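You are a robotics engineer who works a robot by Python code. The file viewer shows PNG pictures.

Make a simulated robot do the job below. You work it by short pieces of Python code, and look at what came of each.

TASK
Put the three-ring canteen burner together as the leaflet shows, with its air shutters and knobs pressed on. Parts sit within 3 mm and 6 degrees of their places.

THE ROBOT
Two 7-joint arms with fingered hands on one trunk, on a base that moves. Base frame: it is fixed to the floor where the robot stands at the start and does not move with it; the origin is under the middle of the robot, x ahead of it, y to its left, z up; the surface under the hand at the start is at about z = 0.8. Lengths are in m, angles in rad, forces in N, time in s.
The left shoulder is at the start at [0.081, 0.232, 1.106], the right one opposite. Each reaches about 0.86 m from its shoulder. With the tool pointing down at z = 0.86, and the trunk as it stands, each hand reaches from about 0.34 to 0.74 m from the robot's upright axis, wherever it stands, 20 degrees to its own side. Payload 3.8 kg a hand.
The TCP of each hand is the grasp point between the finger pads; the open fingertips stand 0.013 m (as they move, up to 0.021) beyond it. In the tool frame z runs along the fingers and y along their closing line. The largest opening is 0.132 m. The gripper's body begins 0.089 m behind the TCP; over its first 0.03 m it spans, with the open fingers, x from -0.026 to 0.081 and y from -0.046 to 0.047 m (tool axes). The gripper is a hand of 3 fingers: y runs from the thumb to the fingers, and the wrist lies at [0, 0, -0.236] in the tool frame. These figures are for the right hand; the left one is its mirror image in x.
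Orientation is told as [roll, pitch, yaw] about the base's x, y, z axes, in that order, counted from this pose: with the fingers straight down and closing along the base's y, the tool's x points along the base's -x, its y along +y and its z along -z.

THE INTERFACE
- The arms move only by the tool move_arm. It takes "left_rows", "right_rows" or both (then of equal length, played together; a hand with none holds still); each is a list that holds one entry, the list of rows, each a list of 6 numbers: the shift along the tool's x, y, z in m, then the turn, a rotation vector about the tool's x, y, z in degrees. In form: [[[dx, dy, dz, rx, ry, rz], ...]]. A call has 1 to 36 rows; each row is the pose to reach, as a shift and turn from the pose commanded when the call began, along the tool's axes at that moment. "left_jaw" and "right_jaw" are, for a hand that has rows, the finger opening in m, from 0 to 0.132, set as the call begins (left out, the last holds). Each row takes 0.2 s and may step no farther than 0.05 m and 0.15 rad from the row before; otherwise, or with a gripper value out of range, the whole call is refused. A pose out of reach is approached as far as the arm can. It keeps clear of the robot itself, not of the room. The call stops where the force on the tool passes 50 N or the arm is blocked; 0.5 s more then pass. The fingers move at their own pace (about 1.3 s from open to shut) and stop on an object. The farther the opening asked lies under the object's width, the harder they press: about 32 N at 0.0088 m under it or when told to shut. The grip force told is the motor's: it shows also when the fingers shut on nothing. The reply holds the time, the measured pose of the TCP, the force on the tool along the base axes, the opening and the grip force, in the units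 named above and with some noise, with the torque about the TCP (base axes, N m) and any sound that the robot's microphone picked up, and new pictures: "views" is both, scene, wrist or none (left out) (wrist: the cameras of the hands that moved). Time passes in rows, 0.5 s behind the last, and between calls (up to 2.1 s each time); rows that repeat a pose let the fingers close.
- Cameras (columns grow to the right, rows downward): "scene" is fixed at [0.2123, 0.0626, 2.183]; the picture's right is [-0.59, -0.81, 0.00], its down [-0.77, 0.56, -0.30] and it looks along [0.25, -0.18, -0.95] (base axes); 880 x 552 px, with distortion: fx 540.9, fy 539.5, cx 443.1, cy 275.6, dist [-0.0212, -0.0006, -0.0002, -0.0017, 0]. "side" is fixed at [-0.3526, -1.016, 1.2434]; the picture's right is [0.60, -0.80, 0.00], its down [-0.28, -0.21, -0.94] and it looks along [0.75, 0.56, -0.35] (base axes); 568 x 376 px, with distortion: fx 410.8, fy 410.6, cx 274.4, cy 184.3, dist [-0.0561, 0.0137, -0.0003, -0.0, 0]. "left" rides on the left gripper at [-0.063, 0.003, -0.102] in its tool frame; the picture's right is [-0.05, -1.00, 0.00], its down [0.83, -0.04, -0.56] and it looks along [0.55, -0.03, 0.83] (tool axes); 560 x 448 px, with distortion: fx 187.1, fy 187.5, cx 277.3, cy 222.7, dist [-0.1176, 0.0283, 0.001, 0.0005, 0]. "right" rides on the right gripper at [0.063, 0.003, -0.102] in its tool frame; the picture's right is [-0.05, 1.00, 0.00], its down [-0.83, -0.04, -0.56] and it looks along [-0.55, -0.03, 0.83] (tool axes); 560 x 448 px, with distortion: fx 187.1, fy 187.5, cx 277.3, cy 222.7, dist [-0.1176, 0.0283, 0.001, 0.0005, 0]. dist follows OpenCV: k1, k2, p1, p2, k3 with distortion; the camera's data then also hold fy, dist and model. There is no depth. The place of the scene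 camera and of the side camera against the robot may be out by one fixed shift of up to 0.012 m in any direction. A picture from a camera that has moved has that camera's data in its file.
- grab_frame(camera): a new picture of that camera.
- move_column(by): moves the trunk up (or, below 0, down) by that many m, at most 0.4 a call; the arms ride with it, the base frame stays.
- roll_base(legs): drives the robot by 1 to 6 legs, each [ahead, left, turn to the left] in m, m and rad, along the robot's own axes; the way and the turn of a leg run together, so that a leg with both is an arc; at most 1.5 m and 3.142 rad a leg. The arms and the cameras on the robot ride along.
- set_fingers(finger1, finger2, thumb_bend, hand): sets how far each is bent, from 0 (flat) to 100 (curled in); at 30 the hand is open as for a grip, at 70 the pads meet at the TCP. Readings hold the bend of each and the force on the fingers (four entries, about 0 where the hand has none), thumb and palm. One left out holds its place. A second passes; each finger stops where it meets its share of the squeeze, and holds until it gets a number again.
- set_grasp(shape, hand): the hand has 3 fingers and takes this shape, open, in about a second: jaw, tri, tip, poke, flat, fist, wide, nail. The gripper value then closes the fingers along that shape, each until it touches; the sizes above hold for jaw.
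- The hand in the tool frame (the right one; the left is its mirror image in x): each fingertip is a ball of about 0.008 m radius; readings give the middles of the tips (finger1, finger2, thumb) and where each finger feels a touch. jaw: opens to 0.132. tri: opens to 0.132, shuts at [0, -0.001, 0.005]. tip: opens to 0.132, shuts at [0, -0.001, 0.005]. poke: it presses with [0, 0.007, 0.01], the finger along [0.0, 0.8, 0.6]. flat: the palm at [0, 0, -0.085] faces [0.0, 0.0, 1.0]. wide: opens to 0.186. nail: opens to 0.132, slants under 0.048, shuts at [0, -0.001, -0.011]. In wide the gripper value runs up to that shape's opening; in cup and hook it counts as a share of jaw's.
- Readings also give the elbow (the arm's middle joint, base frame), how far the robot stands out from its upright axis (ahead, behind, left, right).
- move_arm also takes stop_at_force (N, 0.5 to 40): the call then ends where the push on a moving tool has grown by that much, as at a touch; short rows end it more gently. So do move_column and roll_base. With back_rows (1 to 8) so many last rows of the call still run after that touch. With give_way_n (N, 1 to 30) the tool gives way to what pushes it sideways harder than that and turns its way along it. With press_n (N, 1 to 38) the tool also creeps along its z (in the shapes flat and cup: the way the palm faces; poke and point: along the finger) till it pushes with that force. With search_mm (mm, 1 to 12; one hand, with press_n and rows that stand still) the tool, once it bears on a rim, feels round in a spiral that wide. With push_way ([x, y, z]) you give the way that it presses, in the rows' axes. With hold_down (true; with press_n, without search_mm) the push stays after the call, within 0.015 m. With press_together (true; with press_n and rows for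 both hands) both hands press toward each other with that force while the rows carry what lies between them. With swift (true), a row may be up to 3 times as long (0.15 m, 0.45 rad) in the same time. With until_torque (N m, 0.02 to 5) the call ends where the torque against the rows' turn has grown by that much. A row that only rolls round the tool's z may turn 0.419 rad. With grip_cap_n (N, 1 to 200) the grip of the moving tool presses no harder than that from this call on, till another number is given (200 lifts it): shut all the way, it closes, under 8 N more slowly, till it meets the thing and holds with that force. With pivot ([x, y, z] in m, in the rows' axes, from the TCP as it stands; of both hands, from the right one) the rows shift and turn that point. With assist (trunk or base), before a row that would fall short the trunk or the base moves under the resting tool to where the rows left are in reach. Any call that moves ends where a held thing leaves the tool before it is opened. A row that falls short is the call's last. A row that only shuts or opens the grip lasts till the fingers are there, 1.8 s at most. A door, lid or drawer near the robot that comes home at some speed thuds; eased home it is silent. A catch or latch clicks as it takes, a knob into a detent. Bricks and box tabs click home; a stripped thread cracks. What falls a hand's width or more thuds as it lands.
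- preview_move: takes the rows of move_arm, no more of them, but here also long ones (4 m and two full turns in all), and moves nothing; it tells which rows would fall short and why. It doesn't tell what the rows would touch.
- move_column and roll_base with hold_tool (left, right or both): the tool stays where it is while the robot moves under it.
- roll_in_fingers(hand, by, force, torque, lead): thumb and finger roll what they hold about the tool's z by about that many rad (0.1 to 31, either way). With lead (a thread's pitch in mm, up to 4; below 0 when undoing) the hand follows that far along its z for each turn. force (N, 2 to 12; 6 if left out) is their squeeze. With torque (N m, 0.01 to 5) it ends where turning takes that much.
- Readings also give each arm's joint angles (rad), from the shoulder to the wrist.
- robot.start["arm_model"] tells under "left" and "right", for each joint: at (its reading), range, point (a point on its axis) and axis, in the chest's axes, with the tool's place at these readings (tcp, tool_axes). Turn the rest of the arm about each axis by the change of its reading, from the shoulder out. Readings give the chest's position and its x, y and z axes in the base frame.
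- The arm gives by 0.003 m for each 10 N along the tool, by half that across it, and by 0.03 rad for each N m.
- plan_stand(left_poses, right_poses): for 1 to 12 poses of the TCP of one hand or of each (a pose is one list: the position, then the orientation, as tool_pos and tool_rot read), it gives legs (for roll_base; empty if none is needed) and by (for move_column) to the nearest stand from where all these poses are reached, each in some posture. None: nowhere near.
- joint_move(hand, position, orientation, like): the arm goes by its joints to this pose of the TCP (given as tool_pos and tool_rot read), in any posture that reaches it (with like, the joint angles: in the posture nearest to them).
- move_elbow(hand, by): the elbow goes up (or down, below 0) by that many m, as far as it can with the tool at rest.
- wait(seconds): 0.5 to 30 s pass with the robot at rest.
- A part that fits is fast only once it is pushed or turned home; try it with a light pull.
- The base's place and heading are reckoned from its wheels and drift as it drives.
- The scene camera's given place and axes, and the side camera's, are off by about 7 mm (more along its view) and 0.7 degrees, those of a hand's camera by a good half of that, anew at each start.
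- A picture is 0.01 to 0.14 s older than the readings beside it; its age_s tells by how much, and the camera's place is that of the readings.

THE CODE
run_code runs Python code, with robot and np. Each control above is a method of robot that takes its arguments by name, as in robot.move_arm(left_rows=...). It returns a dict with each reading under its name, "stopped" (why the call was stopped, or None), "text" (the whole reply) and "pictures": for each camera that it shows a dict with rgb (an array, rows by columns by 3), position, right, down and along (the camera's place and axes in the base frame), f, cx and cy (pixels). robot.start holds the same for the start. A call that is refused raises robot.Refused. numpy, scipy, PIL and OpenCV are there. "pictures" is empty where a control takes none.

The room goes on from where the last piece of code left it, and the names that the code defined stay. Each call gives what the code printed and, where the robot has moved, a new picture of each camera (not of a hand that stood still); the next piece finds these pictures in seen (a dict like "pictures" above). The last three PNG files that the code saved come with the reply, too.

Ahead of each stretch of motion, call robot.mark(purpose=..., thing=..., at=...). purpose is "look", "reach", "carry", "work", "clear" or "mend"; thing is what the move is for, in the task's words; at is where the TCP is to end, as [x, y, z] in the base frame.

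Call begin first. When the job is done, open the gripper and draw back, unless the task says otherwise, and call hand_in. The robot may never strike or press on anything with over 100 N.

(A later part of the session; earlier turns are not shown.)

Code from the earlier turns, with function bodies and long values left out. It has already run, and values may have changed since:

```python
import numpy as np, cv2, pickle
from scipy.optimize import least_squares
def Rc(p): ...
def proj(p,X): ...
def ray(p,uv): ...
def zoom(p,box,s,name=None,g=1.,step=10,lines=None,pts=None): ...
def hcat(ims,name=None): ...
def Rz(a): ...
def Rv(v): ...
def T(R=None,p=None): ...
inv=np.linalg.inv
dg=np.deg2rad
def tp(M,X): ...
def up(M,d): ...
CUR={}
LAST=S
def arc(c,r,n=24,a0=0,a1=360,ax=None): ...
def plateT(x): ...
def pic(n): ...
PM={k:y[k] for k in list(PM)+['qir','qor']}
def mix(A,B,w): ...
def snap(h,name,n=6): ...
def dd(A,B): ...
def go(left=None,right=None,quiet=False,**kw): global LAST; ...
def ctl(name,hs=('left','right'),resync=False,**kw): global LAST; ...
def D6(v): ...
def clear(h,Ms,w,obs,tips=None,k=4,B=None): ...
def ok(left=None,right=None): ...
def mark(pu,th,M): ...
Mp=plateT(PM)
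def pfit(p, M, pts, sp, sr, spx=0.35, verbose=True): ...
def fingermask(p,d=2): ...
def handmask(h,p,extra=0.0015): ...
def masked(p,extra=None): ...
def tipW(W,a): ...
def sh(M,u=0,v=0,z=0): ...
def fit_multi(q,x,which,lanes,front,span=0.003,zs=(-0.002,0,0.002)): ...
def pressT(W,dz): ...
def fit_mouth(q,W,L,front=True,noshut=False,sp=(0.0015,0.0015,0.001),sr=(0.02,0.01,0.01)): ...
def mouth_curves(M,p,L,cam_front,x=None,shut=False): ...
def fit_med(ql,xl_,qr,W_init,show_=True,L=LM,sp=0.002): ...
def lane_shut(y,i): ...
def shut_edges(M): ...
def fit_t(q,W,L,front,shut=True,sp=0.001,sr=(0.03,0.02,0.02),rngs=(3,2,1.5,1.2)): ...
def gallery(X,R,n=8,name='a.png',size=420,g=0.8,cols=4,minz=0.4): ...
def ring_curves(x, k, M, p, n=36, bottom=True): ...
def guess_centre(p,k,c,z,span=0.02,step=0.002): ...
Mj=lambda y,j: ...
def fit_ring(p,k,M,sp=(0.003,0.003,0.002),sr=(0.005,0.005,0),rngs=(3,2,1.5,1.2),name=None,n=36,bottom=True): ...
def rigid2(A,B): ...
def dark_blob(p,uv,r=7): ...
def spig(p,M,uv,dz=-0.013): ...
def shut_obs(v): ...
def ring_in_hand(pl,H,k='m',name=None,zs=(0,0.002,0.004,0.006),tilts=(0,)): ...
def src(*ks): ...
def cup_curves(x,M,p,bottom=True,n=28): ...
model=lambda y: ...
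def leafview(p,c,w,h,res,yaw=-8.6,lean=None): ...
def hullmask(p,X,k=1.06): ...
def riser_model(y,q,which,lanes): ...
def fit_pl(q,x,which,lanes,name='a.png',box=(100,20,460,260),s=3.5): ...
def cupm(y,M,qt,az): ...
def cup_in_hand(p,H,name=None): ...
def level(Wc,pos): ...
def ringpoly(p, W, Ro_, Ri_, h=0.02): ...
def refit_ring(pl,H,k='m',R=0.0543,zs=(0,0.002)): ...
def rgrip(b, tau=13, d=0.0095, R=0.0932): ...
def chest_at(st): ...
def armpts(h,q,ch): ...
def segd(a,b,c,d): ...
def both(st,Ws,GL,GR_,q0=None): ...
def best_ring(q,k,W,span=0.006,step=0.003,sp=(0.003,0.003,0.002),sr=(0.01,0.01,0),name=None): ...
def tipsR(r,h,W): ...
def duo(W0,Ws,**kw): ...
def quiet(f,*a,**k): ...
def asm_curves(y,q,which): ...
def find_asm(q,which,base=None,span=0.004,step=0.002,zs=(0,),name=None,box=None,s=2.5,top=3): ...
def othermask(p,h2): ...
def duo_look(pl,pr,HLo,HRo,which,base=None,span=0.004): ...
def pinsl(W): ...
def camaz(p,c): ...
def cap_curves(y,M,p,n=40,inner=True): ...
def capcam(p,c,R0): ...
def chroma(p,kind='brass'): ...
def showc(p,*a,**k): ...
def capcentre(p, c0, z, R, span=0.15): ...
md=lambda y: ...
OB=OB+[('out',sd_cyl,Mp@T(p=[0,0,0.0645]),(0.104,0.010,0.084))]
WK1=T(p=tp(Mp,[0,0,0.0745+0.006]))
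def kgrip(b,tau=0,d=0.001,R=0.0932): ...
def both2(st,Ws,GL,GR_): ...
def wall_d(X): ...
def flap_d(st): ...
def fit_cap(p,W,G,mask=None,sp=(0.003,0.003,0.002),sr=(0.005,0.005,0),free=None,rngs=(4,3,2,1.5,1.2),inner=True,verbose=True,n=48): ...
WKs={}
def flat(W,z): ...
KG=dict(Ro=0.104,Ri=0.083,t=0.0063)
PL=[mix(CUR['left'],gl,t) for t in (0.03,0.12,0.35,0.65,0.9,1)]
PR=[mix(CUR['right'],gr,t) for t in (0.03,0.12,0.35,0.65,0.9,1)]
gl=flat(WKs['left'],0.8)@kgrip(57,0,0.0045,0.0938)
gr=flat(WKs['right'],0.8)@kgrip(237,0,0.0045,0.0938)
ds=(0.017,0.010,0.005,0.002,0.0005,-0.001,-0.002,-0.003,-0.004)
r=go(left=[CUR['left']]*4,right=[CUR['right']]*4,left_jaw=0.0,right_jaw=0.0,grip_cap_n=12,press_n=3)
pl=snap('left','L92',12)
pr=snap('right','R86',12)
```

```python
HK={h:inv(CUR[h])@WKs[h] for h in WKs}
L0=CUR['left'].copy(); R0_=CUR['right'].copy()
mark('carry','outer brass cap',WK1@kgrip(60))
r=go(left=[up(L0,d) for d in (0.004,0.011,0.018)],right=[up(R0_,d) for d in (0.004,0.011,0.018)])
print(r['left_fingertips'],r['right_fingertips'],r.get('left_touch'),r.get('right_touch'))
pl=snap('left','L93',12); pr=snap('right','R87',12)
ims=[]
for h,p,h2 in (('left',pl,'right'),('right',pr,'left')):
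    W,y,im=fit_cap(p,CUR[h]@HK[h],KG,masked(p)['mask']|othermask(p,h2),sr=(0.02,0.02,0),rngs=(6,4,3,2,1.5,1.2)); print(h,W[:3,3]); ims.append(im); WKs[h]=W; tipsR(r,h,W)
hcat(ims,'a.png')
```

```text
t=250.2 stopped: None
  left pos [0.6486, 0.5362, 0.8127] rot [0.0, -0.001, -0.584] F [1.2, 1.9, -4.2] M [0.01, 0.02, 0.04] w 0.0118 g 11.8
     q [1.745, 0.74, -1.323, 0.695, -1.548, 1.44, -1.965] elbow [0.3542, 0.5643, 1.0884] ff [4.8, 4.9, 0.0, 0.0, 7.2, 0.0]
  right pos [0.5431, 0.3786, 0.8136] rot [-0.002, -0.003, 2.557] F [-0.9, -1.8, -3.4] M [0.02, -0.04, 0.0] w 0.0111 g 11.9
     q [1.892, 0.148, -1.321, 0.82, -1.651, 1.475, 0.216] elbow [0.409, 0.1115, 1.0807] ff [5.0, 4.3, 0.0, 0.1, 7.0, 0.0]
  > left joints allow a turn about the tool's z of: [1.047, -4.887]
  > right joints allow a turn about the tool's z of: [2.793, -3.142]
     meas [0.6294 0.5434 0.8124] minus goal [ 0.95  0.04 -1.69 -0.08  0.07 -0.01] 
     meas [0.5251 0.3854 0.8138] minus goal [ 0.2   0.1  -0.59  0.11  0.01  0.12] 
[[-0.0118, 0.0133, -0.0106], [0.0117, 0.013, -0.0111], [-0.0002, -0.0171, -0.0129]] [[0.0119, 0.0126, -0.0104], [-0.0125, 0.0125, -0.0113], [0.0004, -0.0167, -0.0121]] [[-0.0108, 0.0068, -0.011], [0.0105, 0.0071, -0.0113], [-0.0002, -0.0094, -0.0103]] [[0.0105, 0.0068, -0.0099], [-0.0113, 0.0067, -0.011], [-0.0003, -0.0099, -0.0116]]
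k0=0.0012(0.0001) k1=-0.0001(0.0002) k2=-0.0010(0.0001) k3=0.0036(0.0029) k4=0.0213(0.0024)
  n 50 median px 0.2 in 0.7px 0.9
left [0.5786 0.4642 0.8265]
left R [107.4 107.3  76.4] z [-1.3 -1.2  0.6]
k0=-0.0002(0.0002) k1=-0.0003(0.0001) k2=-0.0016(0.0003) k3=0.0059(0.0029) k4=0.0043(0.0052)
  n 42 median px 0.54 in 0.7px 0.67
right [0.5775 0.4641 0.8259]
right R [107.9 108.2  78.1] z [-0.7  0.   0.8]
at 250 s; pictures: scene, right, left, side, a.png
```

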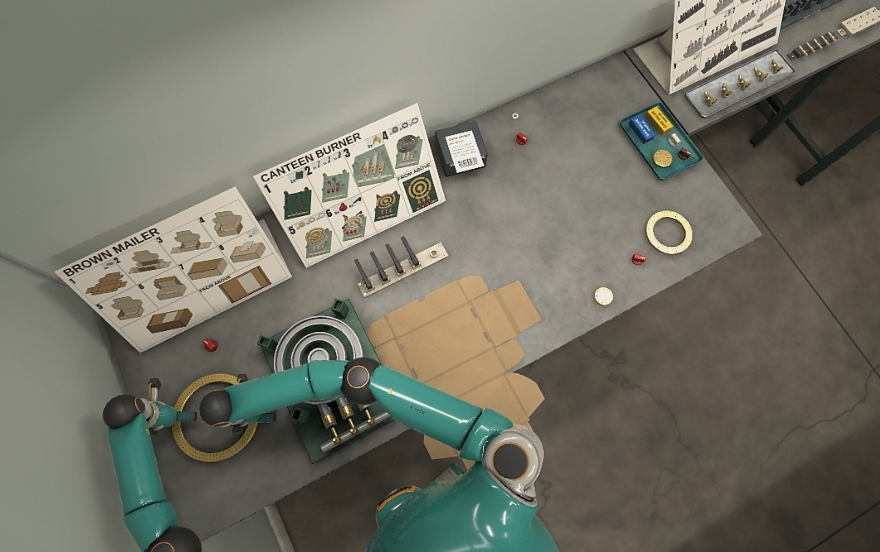

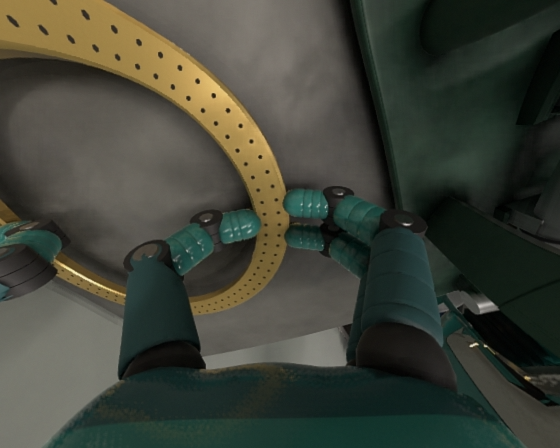

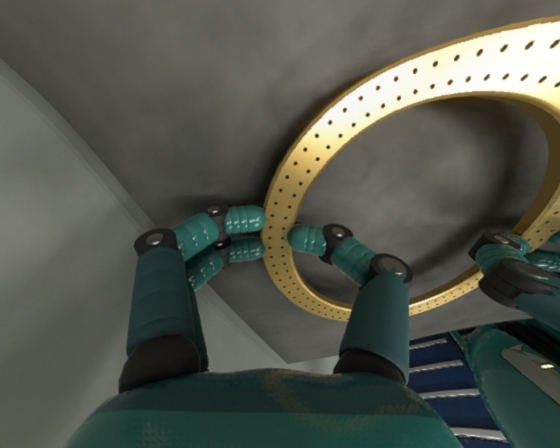

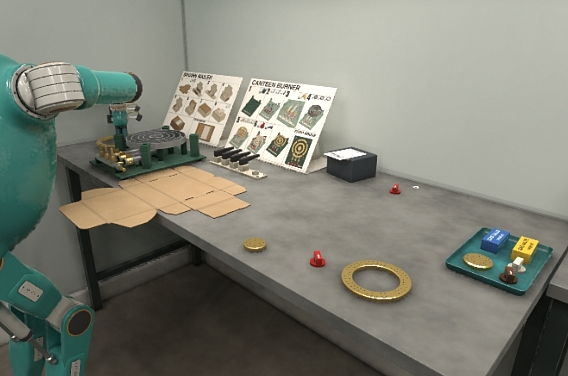

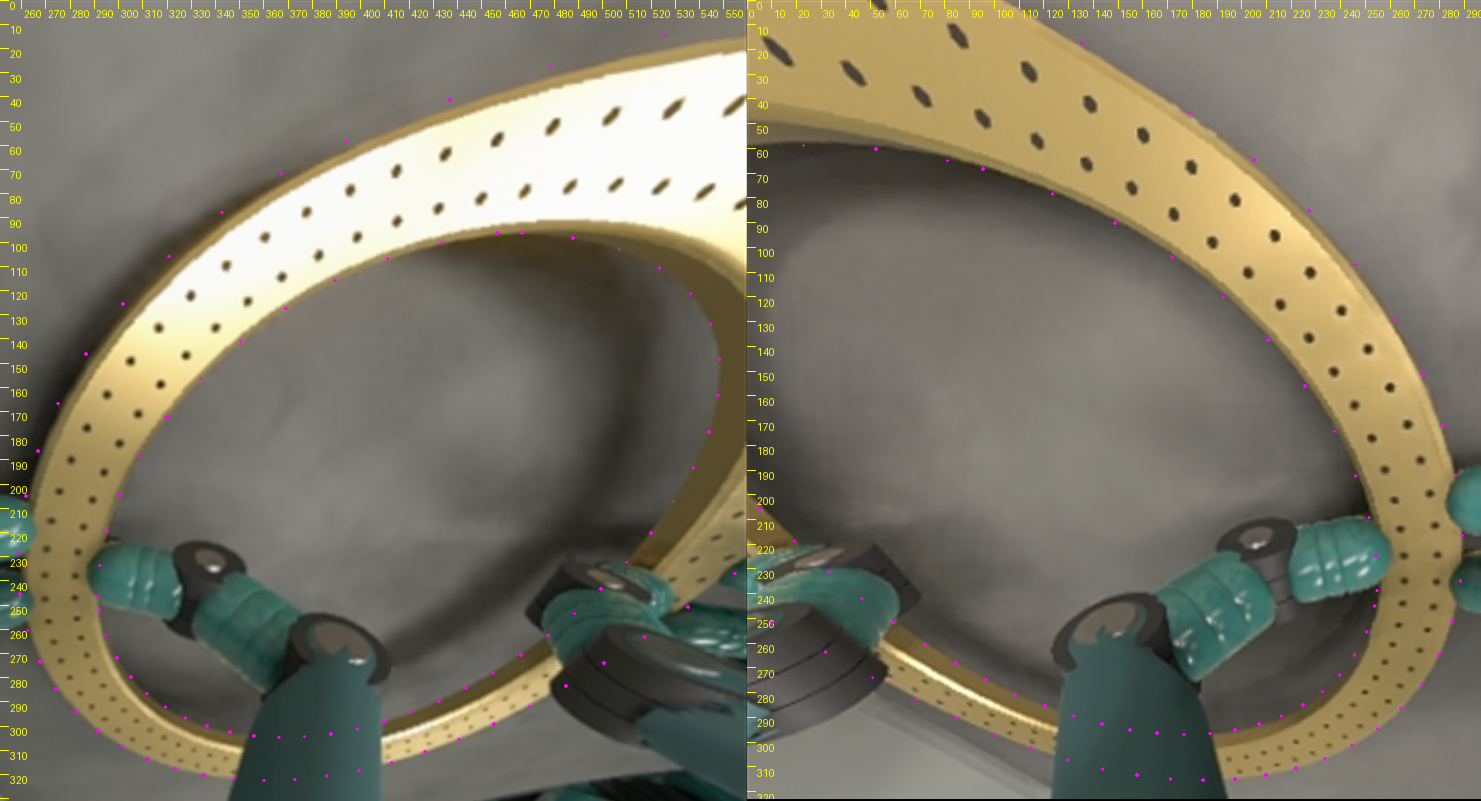

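```python
def dots(p,W,rlo,rhi,mask=None):
    a=p['rgb'].astype(np.float32)[...,0]; bg=cv2.morphologyEx(a,cv2.MORPH_CLOSE,cv2.getStructuringElement(cv2.MORPH_ELLIPSE,(9,9))); d=(bg-a)/(bg+10)
    n,lab,st,_=cv2.connectedComponentsWithStats(np.uint8(d>0.2)); o=[]; H,Wd=a.shape
    for i in range(1,n):
        x,y,w,h,ar=st[i]
        if ar>70 or x<2 or y<2 or x+w>Wd-2 or y+h>H-2: continue
        sl=(slice(y-1,y+h+1),slice(x-1,x+w+1)); ww=np.clip(d[sl]-0.06,0,1); jj,ii=np.meshgrid(np.arange(x-1,x+w+1),np.arange(y-1,y+h+1)); uv=np.array([(ww*jj).sum(),(ww*ii).sum()])/ww.sum()
        if mask is not None and mask[int(uv[1]),int(uv[0])]: continue
        og=tp(inv(W),p['position']); dr=inv(W)[:3,:3]@ray(p,uv)
        if dr[2]>-0.05: continue
        X=og-dr*og[2]/dr[2]; rr_=np.hypot(*X[:2])
        if rlo<rr_<rhi: o.append((uv[0],uv[1],rr_,np.rad2deg(np.arctan2(X[1],X[0]))))
    return np.array(o)
np.set_printoptions(linewidth=200,suppress=True)
p=pic('R84'); D=dots(p,T(p=[0.5773,0.4634,0.810]),0.086,0.102,masked(p)['mask']); print(len(D))
for m in (D[:,2]<0.094,D[:,2]>0.094):
    a=np.sort(D[m,3]); print(m.sum(),np.median(D[m,2]),D[m,2].std(),np.median(np.diff(a)),a[:12].round(1))
```

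```text
117
61 0.09006208543873515 0.0005175038651604817 4.816735509609576 [-177.8 -173.  -168.3 -163.4 -158.5 -153.7 -148.9 -144.1 -120.  -115.2 -110.2 -105.4]
56 0.09792301783848972 0.0005157830161494439 4.818612427936927 [-177.8 -173.  -168.2 -163.4 -158.5 -153.7 -148.9 -144.1 -139.2 -134.5 -129.5 -124.7]
at 250 s; pictures: none, as the robot has not moved
```

```python
def dot_fit(p,W,rows=((0.090,75),(0.098,75)),mask=None,name=None,tol=0.003,verbose=True):
    mask=masked(p)['mask'] if mask is None else mask
    for it in range(3):
        D=dots(p,W,rows[0][0]-0.004,rows[-1][0]+0.004,mask)
        k=np.argmin(np.abs(D[:,2:3]-np.array([r_[0] for r_ in rows])[None]),1); Rr=np.array([r_[0] for r_ in rows])[k]; N=np.array([r_[1] for r_ in rows])[k]
        ph=np.zeros(len(rows)); idx=np.zeros(len(D))
        for j in range(len(rows)):
            m=k==j
            if m.any():
                ph[j]=np.angle(np.exp(1j*dg(D[m,3])*rows[j][1]).sum())/rows[j][1]; idx[m]=np.round((dg(D[m,3])-ph[j])*rows[j][1]/2/np.pi)
        def f(v):
            a=idx*2*np.pi/N+(ph+v[5:])[k]; X=np.c_[Rr*np.cos(a),Rr*np.sin(a),0*a]
            return np.r_[(proj(p,tp(W@D6(np.r_[v[:5],0]),X))-D[:,:2]).ravel(),v[5:]*0.1]
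        s=least_squares(f,np.zeros(5+len(rows)),loss='soft_l1',f_scale=0.3); W=W@D6(np.r_[s.x[:5],0])
    e=f(np.r_[np.zeros(5),s.x[5:]])
    if verbose: print('dots',len(D),'median px',np.median(np.abs(e)).round(2))
    return W
def cap_hand(p,H,**k):
    return inv(p['tool'])@dot_fit(p,p['tool']@H,**k)
def rim(H,h):
    # height of the cap's top under the grip, in the tool
    W=inv(H); c=tp(W,[0,0,-0.012]); return round(c[2]*1e3,2)
Hs={}
for n,h in (('L92','left'),('R86','right'),('L93','left'),('R87','right')):
    Hs[n]=cap_hand(pic(n),HK[h]); print(n,rim(Hs[n],h),dd(Hs[n],HK[h]))
r=ctl('wait',seconds=1.5)
pl=snap('left','L94',8); pr=snap('right','R88',8)
for n,h,m in (('L94','left','L93'),('R88','right','R87')):
    Hs[n]=cap_hand(pic(n),Hs[m]); print(n,rim(Hs[n],h),dd(Hs[n],Hs[m]))
print(r['left_fingertips'],r['right_fingertips'],r.get('left_touch'),r.get('right_touch'))
```

```text
dots 91 median px 0.08
L92 -2.19 [-0.33 -0.69 -0.76  0.35  0.4  -0.  ]
dots 79 median px 0.05
R86 -1.74 [-0.39  0.24 -0.45 -0.17  0.18  0.  ]
dots 92 median px 0.07
L93 -0.61 [-0.19 -0.23  1.09  0.19  1.   -0.  ]
dots 80 median px 0.06
R87 -0.06 [-0.3   0.09  1.22 -0.15 -0.41 -0.  ]
t=251.7 stopped: None
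  left pos [0.6486, 0.5359, 0.8125] rot [-0.002, -0.001, -0.584] F [1.6, 1.8, -4.5] M [-0.03, 0.03, -0.01] w 0.0117 g 11.6
     q [1.745, 0.738, -1.323, 0.691, -1.546, 1.44, -1.967] elbow [0.354, 0.5593, 1.086] ff [5.1, 5.1, 0.0, 0.0, 7.3, 0.1]
  right pos [0.543, 0.3786, 0.8134] rot [-0.002, -0.003, 2.557] F [-1.7, -3.8, -3.7] M [0.02, -0.02, 0.0] w 0.0115 g 12.2
     q [1.89, 0.148, -1.321, 0.82, -1.651, 1.475, 0.216] elbow [0.409, 0.1115, 1.0807] ff [5.7, 4.9, 0.0, 0.0, 7.7, 0.1]
     meas left [0.6294 0.5431 0.8123] minus cur [ 0.99 -0.25 -1.83 -0.16  0.11 -0.02]
     meas right [0.5249 0.3853 0.8135] minus cur [ 0.08  0.06 -0.83  0.13  0.01  0.13]
dots 90 median px 0.09
L94 -0.42 [ 0.1   0.08  0.12  0.04 -0.83 -0.  ]
dots 78 median px 0.07
R88 -0.32 [ 0.17 -0.01  0.01 -0.17  0.81 -0.  ]
[[-0.0118, 0.0133, -0.0106], [0.0117, 0.013, -0.0111], [-0.0002, -0.0157, -0.0121]] [[0.0119, 0.0132, -0.0108], [-0.0125, 0.0125, -0.0113], [0.0004, -0.0167, -0.0121]] [[-0.0112, 0.0066, -0.0107], [0.011, 0.008, -0.011], [-0.0003, -0.011, -0.0106]] [[0.011, 0.0071, -0.0105], [-0.0108, 0.0074, -0.0107], [0.0001, -0.0099, -0.0112]]
at 252 s; pictures: scene, side
```

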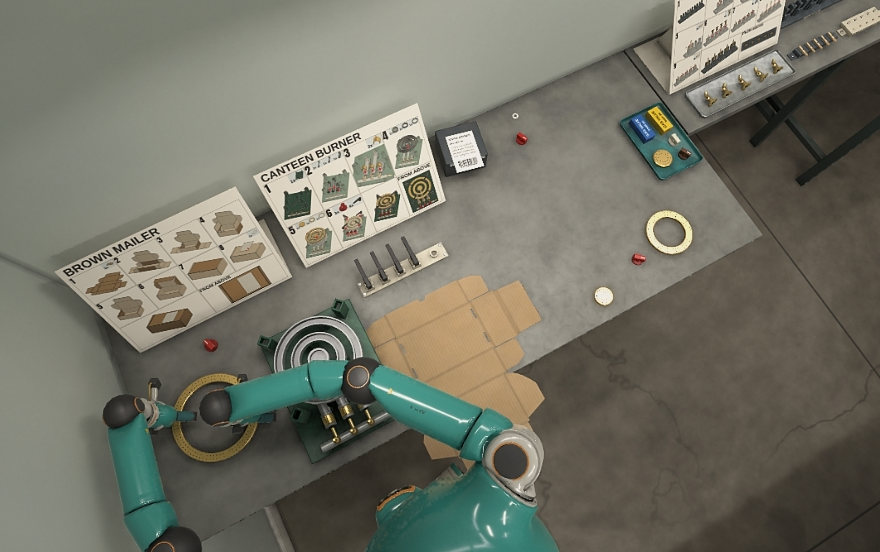

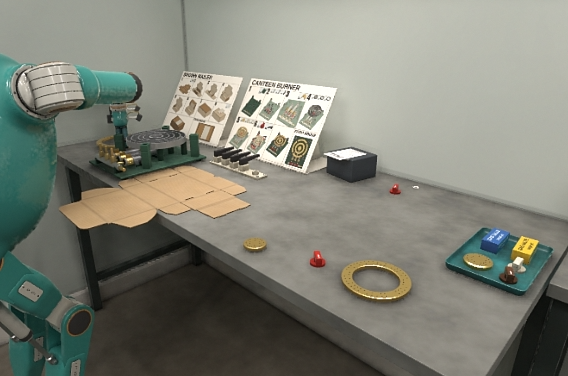

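```python
def nail_balls(h,w):
    s=1 if h=='right' else -1; o=[]
    for x,sg in ((s*0.012,1),(-s*0.012,1),(0,-1)):
        y=w/2+0.008; P=[(y,-0.0115,0.009),(y+0.022,-0.019,0.0102),(y+0.040,-0.050,0.0125),(0.028,-0.092,0.013)]
        for a,b in zip(P[:-1],P[1:]):
            for t in np.linspace(0,1,6): q=np.array(a)*(1-t)+np.array(b)*t; o.append([x,sg*q[0],q[1],q[2]])
    for y in (-0.02,0,0.02): o.append([0,y,-0.112,0.028])
    o+=[[s*0.066,0.003,-0.108,0.02],[s*0.04,0,-0.112,0.015],[0,0,-0.16,0.038],[0,0,-0.236,0.055]]
    return np.array(o)
HK={'left':Hs['L94'],'right':Hs['R88']}
W0=T(p=0.5*((CUR['left']@HK['left'])[:3,3]+(CUR['right']@HK['right'])[:3,3])); print(W0[:3,3])
q=masked(pr); q['mask']=q['mask']|othermask(pr,'left')
Wg=T(Rz(dg(6)),tp(Mp,[0,0,0.0745+0.0063])+[0.0,0.006,0])
PL,PR,PW=duo(W0,[T(p=[W0[0,3],W0[1,3]-0.01,0.93]),T(Wg[:3,:3],[Wg[0,3],Wg[1,3]+0.02,0.93]),up(Wg,0.022)],v=0.028,w=0.1,blend=0.025); print(len(PL))
Bk=np.array([list(tp(HK['left'],[0.094*np.cos(a),0.094*np.sin(a),-0.003]))+[0.011] for a in np.linspace(0,2*np.pi,48)])
print(clear('left',PL,0,OB,B=nail_balls('left',0.012)),clear('right',PR,0,OB,B=nail_balls('right',0.012)),clear('left',PL,0,OB,B=Bk))
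ok(PL,PR)
r=go(left=PL,right=PR)
pl=snap('left','L95',12); pr=snap('right','R89',12)
for n,h in (('L95','left'),('R89','right')):
    Hs[n]=cap_hand(pic(n),HK[h]); print(n,rim(Hs[n],h),dd(Hs[n],HK[h])); HK[h]=Hs[n]
print(r['left_fingertips'],r['right_fingertips'],r.get('left_touch'),r.get('right_touch'))
```

```text
[0.5775 0.4643 0.8263]
16
[('out', 18.6), ('mid', 23.4), ('q2', 32.0), ('cup', 41.5)] [('out', 18.8), ('mid', 21.0), ('q3', 27.5), ('cup', 29.4)] [('out', 14.2), ('q4', 17.3), ('q2', 18.7), ('mid', 22.8)]
every row is in reach
t=255.3 stopped: None
  left pos [0.5919, 0.2631, 0.9037] rot [0.001, 0.002, -0.482] F [1.5, 2.4, -3.9] M [-0.04, 0.05, 0.0] w 0.0104 g 11.9
     q [1.965, 0.508, -1.302, 1.107, -1.531, 1.587, -1.171] elbow [0.3794, 0.4765, 1.1366] ff [7.5, 7.4, 0.0, 0.0, 8.5, 0.0]
  right pos [0.5035, 0.0954, 0.9052] rot [-0.003, 0.001, 2.662] F [-0.6, -2.6, -4.1] M [0.06, 0.0, 0.01] w 0.0114 g 11.7
     q [1.726, 1.115, -1.152, 1.936, -1.522, 1.602, 0.257] elbow [0.4077, -0.1893, 1.131] ff [6.4, 5.7, 0.0, 0.1, 6.7, 0.0]
  > left joints allow a turn about the tool's z of: [1.745, -4.189]
  > right joints allow a turn about the tool's z of: [2.618, -3.142]
     meas [0.5749 0.2706 0.905 ] minus goal [ 0.14  0.59 -2.03 -0.01  0.1  -0.22] 
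     meas [0.4884 0.1016 0.9046] minus goal [ 0.08 -0.32 -2.65 -0.   -0.24  0.04] 
dots 95 median px 0.08
L95 1.3 [-0.54 -0.71  1.54  0.11 -0.4  -0.  ]
dots 81 median px 0.06
R89 0.81 [-0.2  -0.24  1.07  0.04  0.17 -0.  ]
[[-0.0122, 0.0122, -0.0107], [0.0119, 0.0117, -0.0095], [-0.0003, -0.0171, -0.0101]] [[0.0119, 0.0132, -0.0108], [-0.0125, 0.0125, -0.0113], [0.0004, -0.0167, -0.0121]] [[-0.0104, 0.0074, -0.0075], [0.0097, 0.0077, -0.0082], [-0.0004, -0.0104, -0.009]] [[0.0103, 0.007, -0.0079], [-0.0104, 0.0069, -0.009], [-0.0001, -0.0101, -0.0097]]
at 255 s; pictures: scene, right, left, side
```

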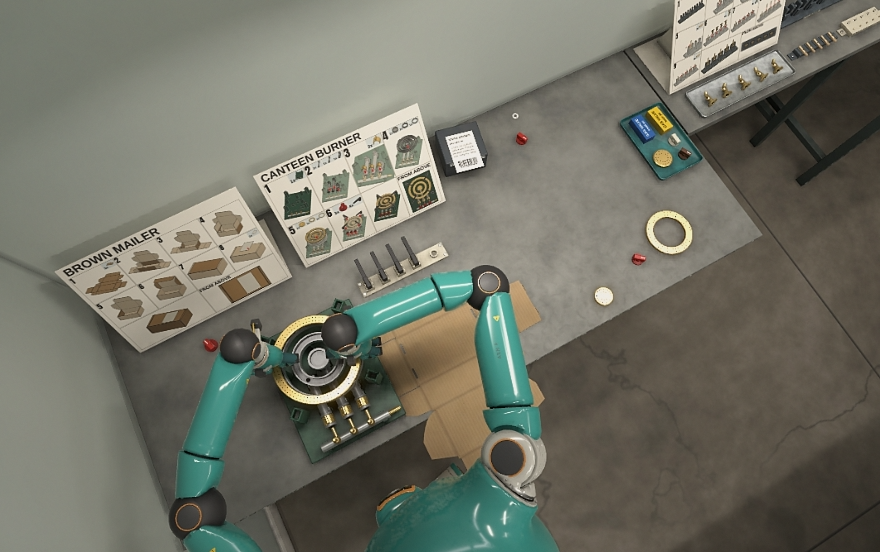

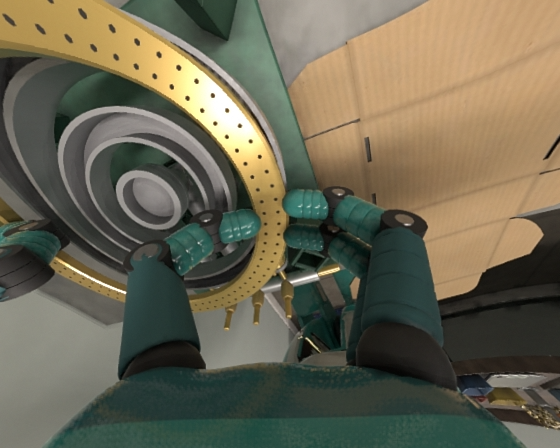

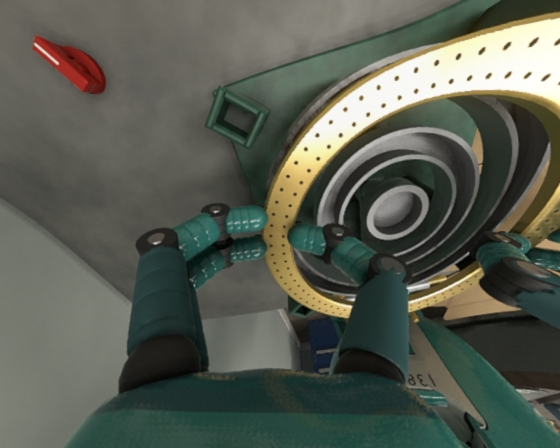

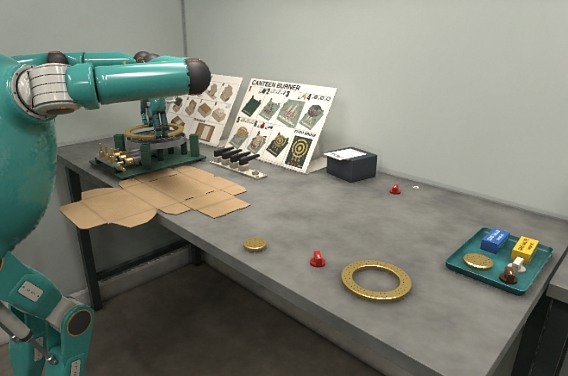

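```python
def nailmask(p):
    B=nail_balls(p['hand'],p['w']); X=tp(p['tool'],B[:,:3]); m=handmask(p['hand'],p).astype(np.uint8)
    return (m>0)|ballmask(p,X[:54],B[:54,3])
def ballmask(p,X,Rs,e=0.002):
    m=np.zeros(p['rgb'].shape[:2],np.uint8)
    for x,rr_ in zip(X,Rs):
        d=x-p['position']
        e1=np.cross(d,[0.1,0.2,1]); e1/=np.linalg.norm(e1); e2=np.cross(d,e1); e2/=np.linalg.norm(e2)
        P=arc(x,rr_+e,12,ax=(e1,e2))[0]
        if (((P-p['position'])@Rc(p)[2])/np.linalg.norm(P-p['position'],axis=1)).min()<0.3: continue
        cv2.fillConvexPoly(m,np.int32(cv2.convexHull(np.float32(proj(p,P)))[:,0]),1)
    return m>0
def cap_look(pl,pr,base=None,span=0.006):
    o={}
    for h,p,h2 in (('left',pl,'right'),('right',pr,'left')):
        W=CUR[h]@HK[h]; B=nail_balls(h2,LAST[h2+'_width'])
        q=dict(p); q['mask']=nailmask(p)|ballmask(p,tp(CUR[h2],B[:,:3]),B[:,3])|ringpoly(p,W,0.104,0.084,0.008)
        y,im=find_asm(q,['q1','q2','mid','cup','out'],base=base[h] if base else dict(PM,px=PM['px'],py=PM['py']+0.004,pz=PM['pz']-0.001),span=span,s=1.6)
        G=plateT(y)@T(p=[y['ou'],y['ov'],0.0745]); o[h]=(W,y,im,G); print(h,'cap in ring',((inv(G)@W)[:3,3]*1e3).round(2),'world',((W[:3,3]-G[:3,3])*1e3).round(2),'tilt',(W[:3,2]-G[:3,2])[:2].round(4),y['ou'],y['ov'])
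    hcat([o['left'][2],o['right'][2]],'a.png'); return o
o=cap_look(pl,pr)
```

```text
[(152, [3.06, 2.52, 0.73, 0.05, 0.11, 0.56]), (152, [3.05, 2.51, 0.74, 0.04, 0.11, 0.55]), (150, [3.18, 2.5, 0.75, 0.04, 0.08, -0.47])]
left cap in ring [-3.13  1.65 26.09] world [-2.82  2.05 26.09] tilt [-0.0089  0.0045] -0.00032994403334704305 0.00045341342666468807
[(143, [2.9, 4.12, 0.94, 0.09, 0.1, 0.81]), (143, [2.91, 4.13, 0.93, 0.1, 0.09, 0.8]), (143, [2.92, 4.15, 0.92, 0.11, 0.09, 0.8])]
right cap in ring [-3.03  1.82 26.22] world [-2.71  2.17 26.23] tilt [-0.007  0.009] -0.00037778975779272366 0.00021046102964846882
at 255 s; pictures: a.png
```

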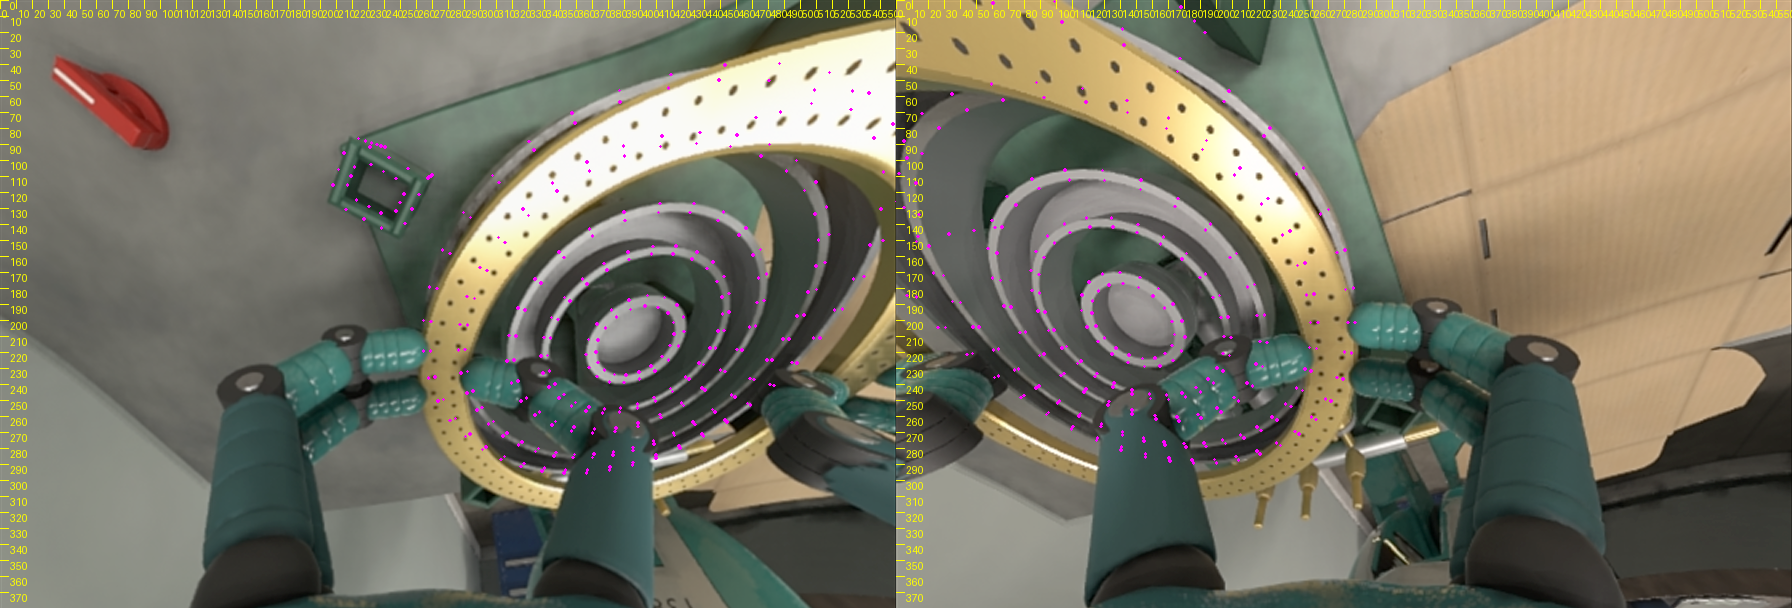

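```python
def cap_move(o,hs,**kw):
    Wc=T(level(mix(o['left'][0],o['right'][0],0.5),[0,0,0])[:3,:3].T@np.eye(3),[0,0,0])
    z=0.5*(o['left'][0][:3,2]+o['right'][0][:3,2]); z/=np.linalg.norm(z); a=np.cross([0,0,1],z)
    Wc=T(Rv(a),0.5*(o['left'][0][:3,3]+o['right'][0][:3,3])); G=T(p=0.5*(o['left'][3][:3,3]+o['right'][3][:3,3]))
    gl=inv(Wc)@CUR['left']; gr=inv(Wc)@CUR['right']; Ws=[]
    for t,hh in hs:
        W=mix(Wc,G,t); W[2,3]=G[2,3]+hh; Ws.append(W)
    return go(left=[W@gl for W in Ws],right=[W@gr for W in Ws],**kw)
r=cap_move(o,[(0.5,0.022),(1,0.016),(1,0.0125)])
pl=snap('left','L96',10); pr=snap('right','R90',10)
for n,h in (('L96','left'),('R90','right')):
    Hs[n]=cap_hand(pic(n),HK[h]); print(n,rim(Hs[n],h),dd(Hs[n],HK[h])); HK[h]=Hs[n]
o=cap_look(pl,pr,base={h:o[h][1] for h in o},span=0.002)
```

```text
t=256.1 stopped: None
  left pos [0.5949, 0.2611, 0.8914] rot [0.0, 0.011, -0.48] F [1.2, 2.3, -3.7] M [-0.05, 0.07, 0.02] w 0.0104 g 12.6
     q [1.951, 0.48, -1.312, 1.065, -1.538, 1.574, -1.189] elbow [0.379, 0.4669, 1.13] ff [7.6, 7.7, 0.1, 0.1, 8.6, 0.1]
  right pos [0.5076, 0.0926, 0.8929] rot [0.0, -0.008, 2.662] F [-0.3, -2.1, -4.5] M [0.04, -0.02, 0.0] w 0.0114 g 12.4
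     q [1.702, 1.114, -1.159, 1.918, -1.539, 1.583, 0.232] elbow [0.4089, -0.1905, 1.1253] ff [6.1, 5.9, 0.0, 0.0, 6.9, 0.1]
  > left joints allow a turn about the tool's z of: [1.745, -4.189]
  > right joints allow a turn about the tool's z of: [2.793, -3.142]
     meas [0.5778 0.2675 0.8922] minus goal [ 0.29 -0.45 -1.39 -0.11  0.21 -0.12] 
     meas [0.4916 0.0986 0.8927] minus goal [ 0.61 -1.25 -0.74 -0.13 -0.09  0.11] 
dots 92 median px 0.08
L96 1.31 [-0.43  0.06 -0.33  0.21  0.28  0.  ]
dots 83 median px 0.06
R90 0.92 [-0.46  0.03  0.7  -0.35 -0.34  0.  ]
[(113, [2.37, 3.16, 0.43, 0.2, 0.11, 0.56]), (113, [2.57, 3.19, 0.51, 0.17, -0.02, 0.71]), (111, [1.74, 2.52, -0.21, 0.0, 0.18, 0.96])]
left cap in ring [ 1.01 -0.48 13.06] world [ 0.96 -0.66 13.05] tilt [0.0031 0.0026] -0.00025525284389376355 0.00047720801437032184
[(97, [1.46, 5.08, -0.46, 0.14, 0.02, 0.9]), (97, [1.47, 5.07, -0.45, 0.14, 0.02, 0.91]), (97, [1.47, 5.08, -0.45, 0.14, 0.02, 0.91])]
right cap in ring [ 1.26 -0.49 13.28] world [ 1.19 -0.69 13.27] tilt [0.0086 0.0071] -0.00040355179079902065 0.0002387975265032465
at 256 s; pictures: scene, right, left, side, a.png
```

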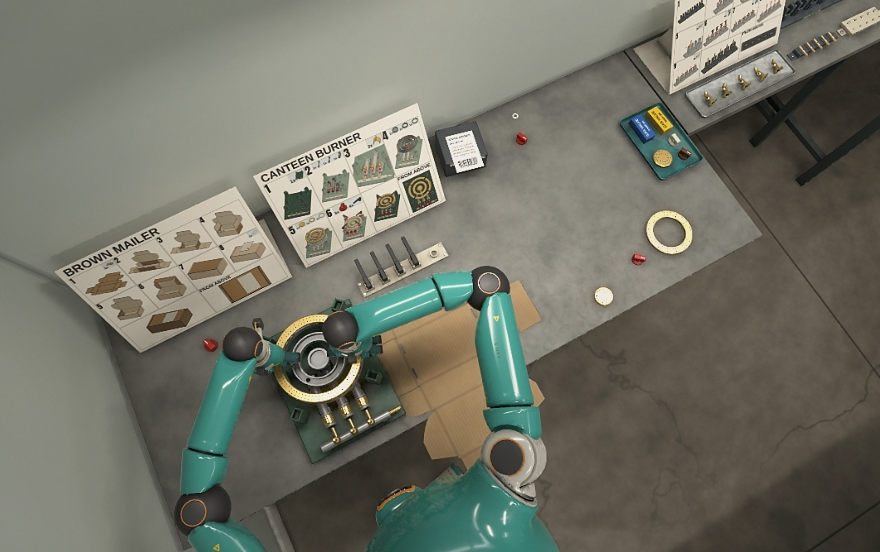

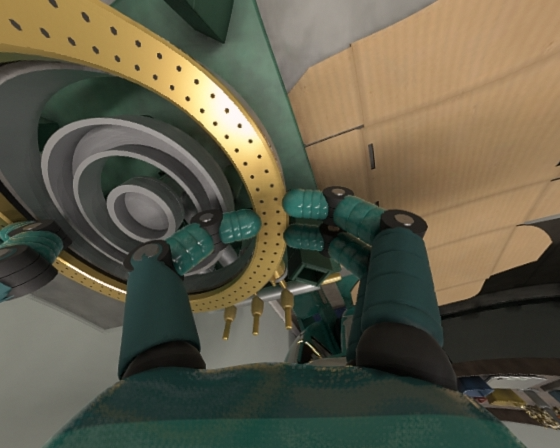

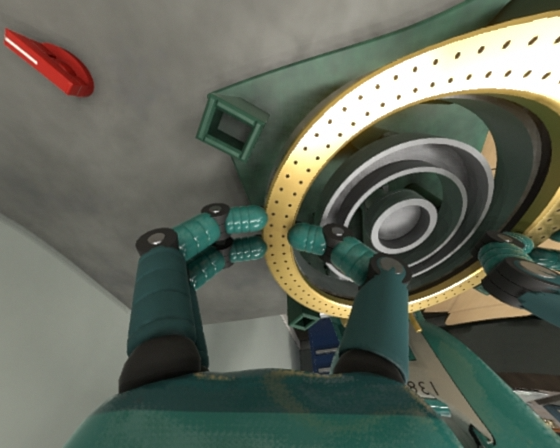

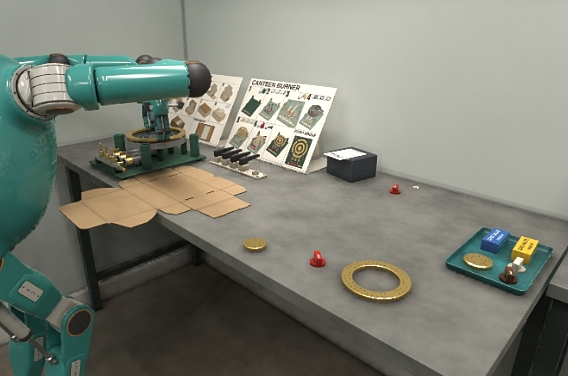

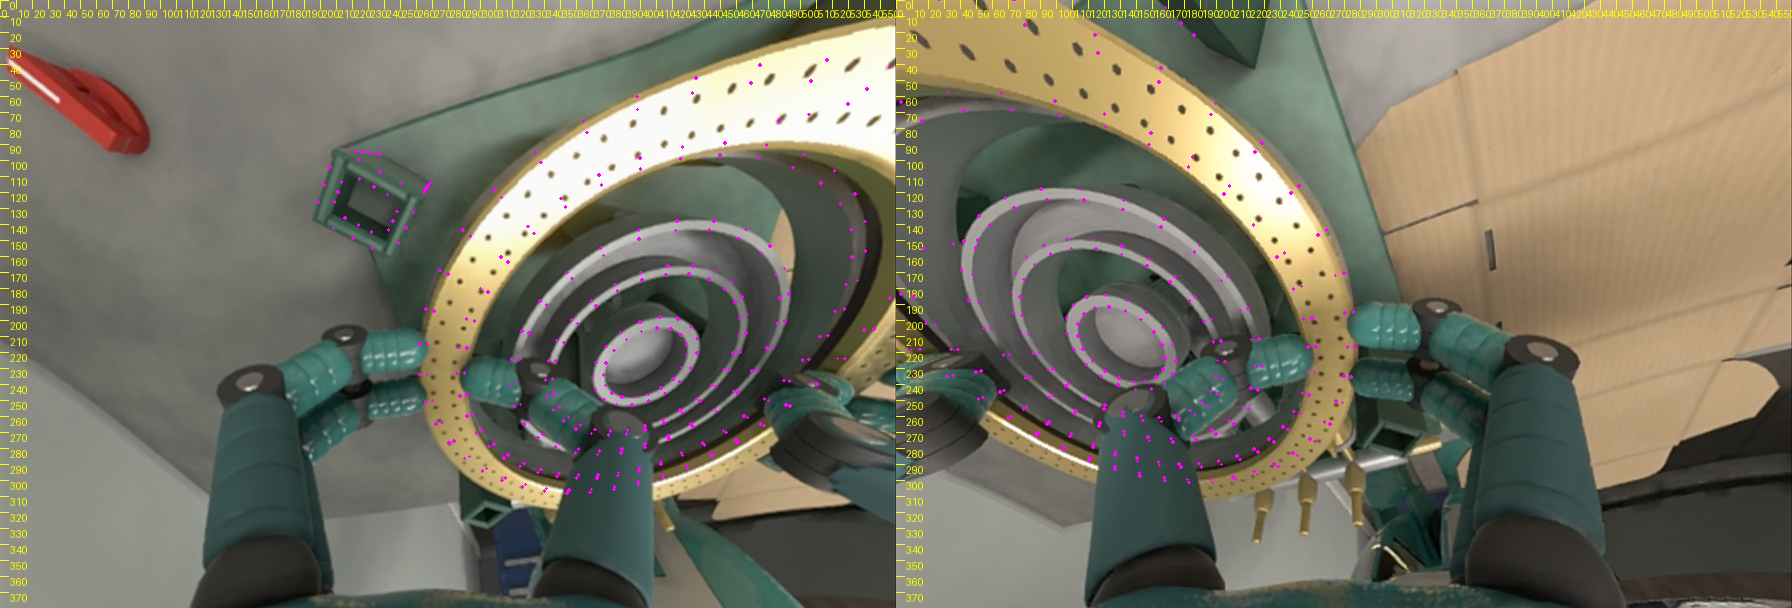

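```python
r=cap_move(o,[(0.85,0.012),(0.85,0.010),(0.85,0.0085),(0.85,0.007),(0.85,0.0055),(0.85,0.004)],stop_at_force=4.5)
pl=snap('left','L97',10); pr=snap('right','R91',10)
for n,h in (('L97','left'),('R91','right')):
    Hs[n]=cap_hand(pic(n),HK[h]); print(n,rim(Hs[n],h),dd(Hs[n],HK[h])); HK[h]=Hs[n]
o=cap_look(pl,pr,base={h:o[h][1] for h in o},span=0.002)
print(r['left_fingertips'],r['right_fingertips'],r.get('left_touch'),r.get('right_touch'))
```

```text
t=257.9 stopped: stopped in row 6 (left hand): the force on the tool changed by as much as was asked; the commanded pose now lies on the row's line, as far along as the tool got
  left pos [0.5931, 0.261, 0.8871] rot [0.003, 0.0, -0.48] F [0.5, 0.2, -3.7] M [-0.03, 0.04, 0.0] w 0.0104 g 12.1
     q [1.941, 0.492, -1.316, 1.096, -1.548, 1.559, -1.173] elbow [0.378, 0.4714, 1.1271] ff [7.4, 7.3, 0.1, 0.1, 11.7, 0.1]
  right pos [0.5058, 0.0927, 0.8859] rot [-0.005, -0.009, 2.664] F [-1.7, -1.4, -3.1] M [0.01, -0.03, -0.03] w 0.0114 g 12.0
     q [1.691, 1.112, -1.162, 1.925, -1.552, 1.571, 0.239] elbow [0.4071, -0.1907, 1.1205] ff [6.0, 6.2, 0.0, 0.0, 10.0, 0.1]
  > left joints allow a turn about the tool's z of: [1.745, -4.189]
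  > right joints allow a turn about the tool's z of: [2.618, -3.142]
  > stopped in row 6 (left hand): the force on the tool changed by as much as was asked; the commanded pose now lies on the row's line, as far along as the tool got
     meas [0.5764 0.269  0.8874] minus goal [-0.26  0.39  2.58 -0.33 -0.06 -0.05] RESYNC
     meas [0.4907 0.0992 0.8857] minus goal [ 0.54 -1.24  1.86 -0.03  0.15  0.1 ] RESYNC
dots 91 median px 0.08
L97 1.34 [-0.11 -0.01  0.3  -0.16  0.39  0.  ]
dots 82 median px 0.07
R91 0.88 [-0.15  0.04 -0.39  0.21  0.14 -0.  ]
[(99, [2.93, 2.82, -0.6, 0.04, 0.13, 0.69]), (99, [2.95, 2.8, -0.62, 0.04, 0.13, 0.69]), (98, [3.61, 3.52, 0.05, 0.23, 0.1, 0.66])]
left cap in ring [-1.11  0.83  7.65] world [-0.97  0.97  7.65] tilt [ 0.0007 -0.0017] 0.0 0.0
[(86, [2.57, 3.13, -2.06, -0.01, -0.05, 1.36]), (86, [2.57, 3.15, -2.07, -0.01, -0.05, 1.33]), (86, [2.59, 3.14, -2.07, -0.01, -0.06, 1.34])]
right cap in ring [-0.92  0.68  7.8 ] world [-0.83  0.8   7.8 ] tilt [0.0027 0.0012] 0.0 0.0
[[-0.0121, 0.0115, -0.0104], [0.0119, 0.0117, -0.0095], [-0.0003, -0.0174, -0.0121]] [[0.0119, 0.0132, -0.0108], [-0.0125, 0.0125, -0.0113], [0.0001, -0.0162, -0.0117]] [[-0.0104, 0.007, -0.0083], [0.0097, 0.0067, -0.0087], [0.0, -0.0106, -0.008]] [[0.0098, 0.0064, -0.0077], [-0.0101, 0.0078, -0.0093], [0.0004, -0.0099, -0.0074]]
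at 258 s; pictures: scene, right, left, side, a.png
```

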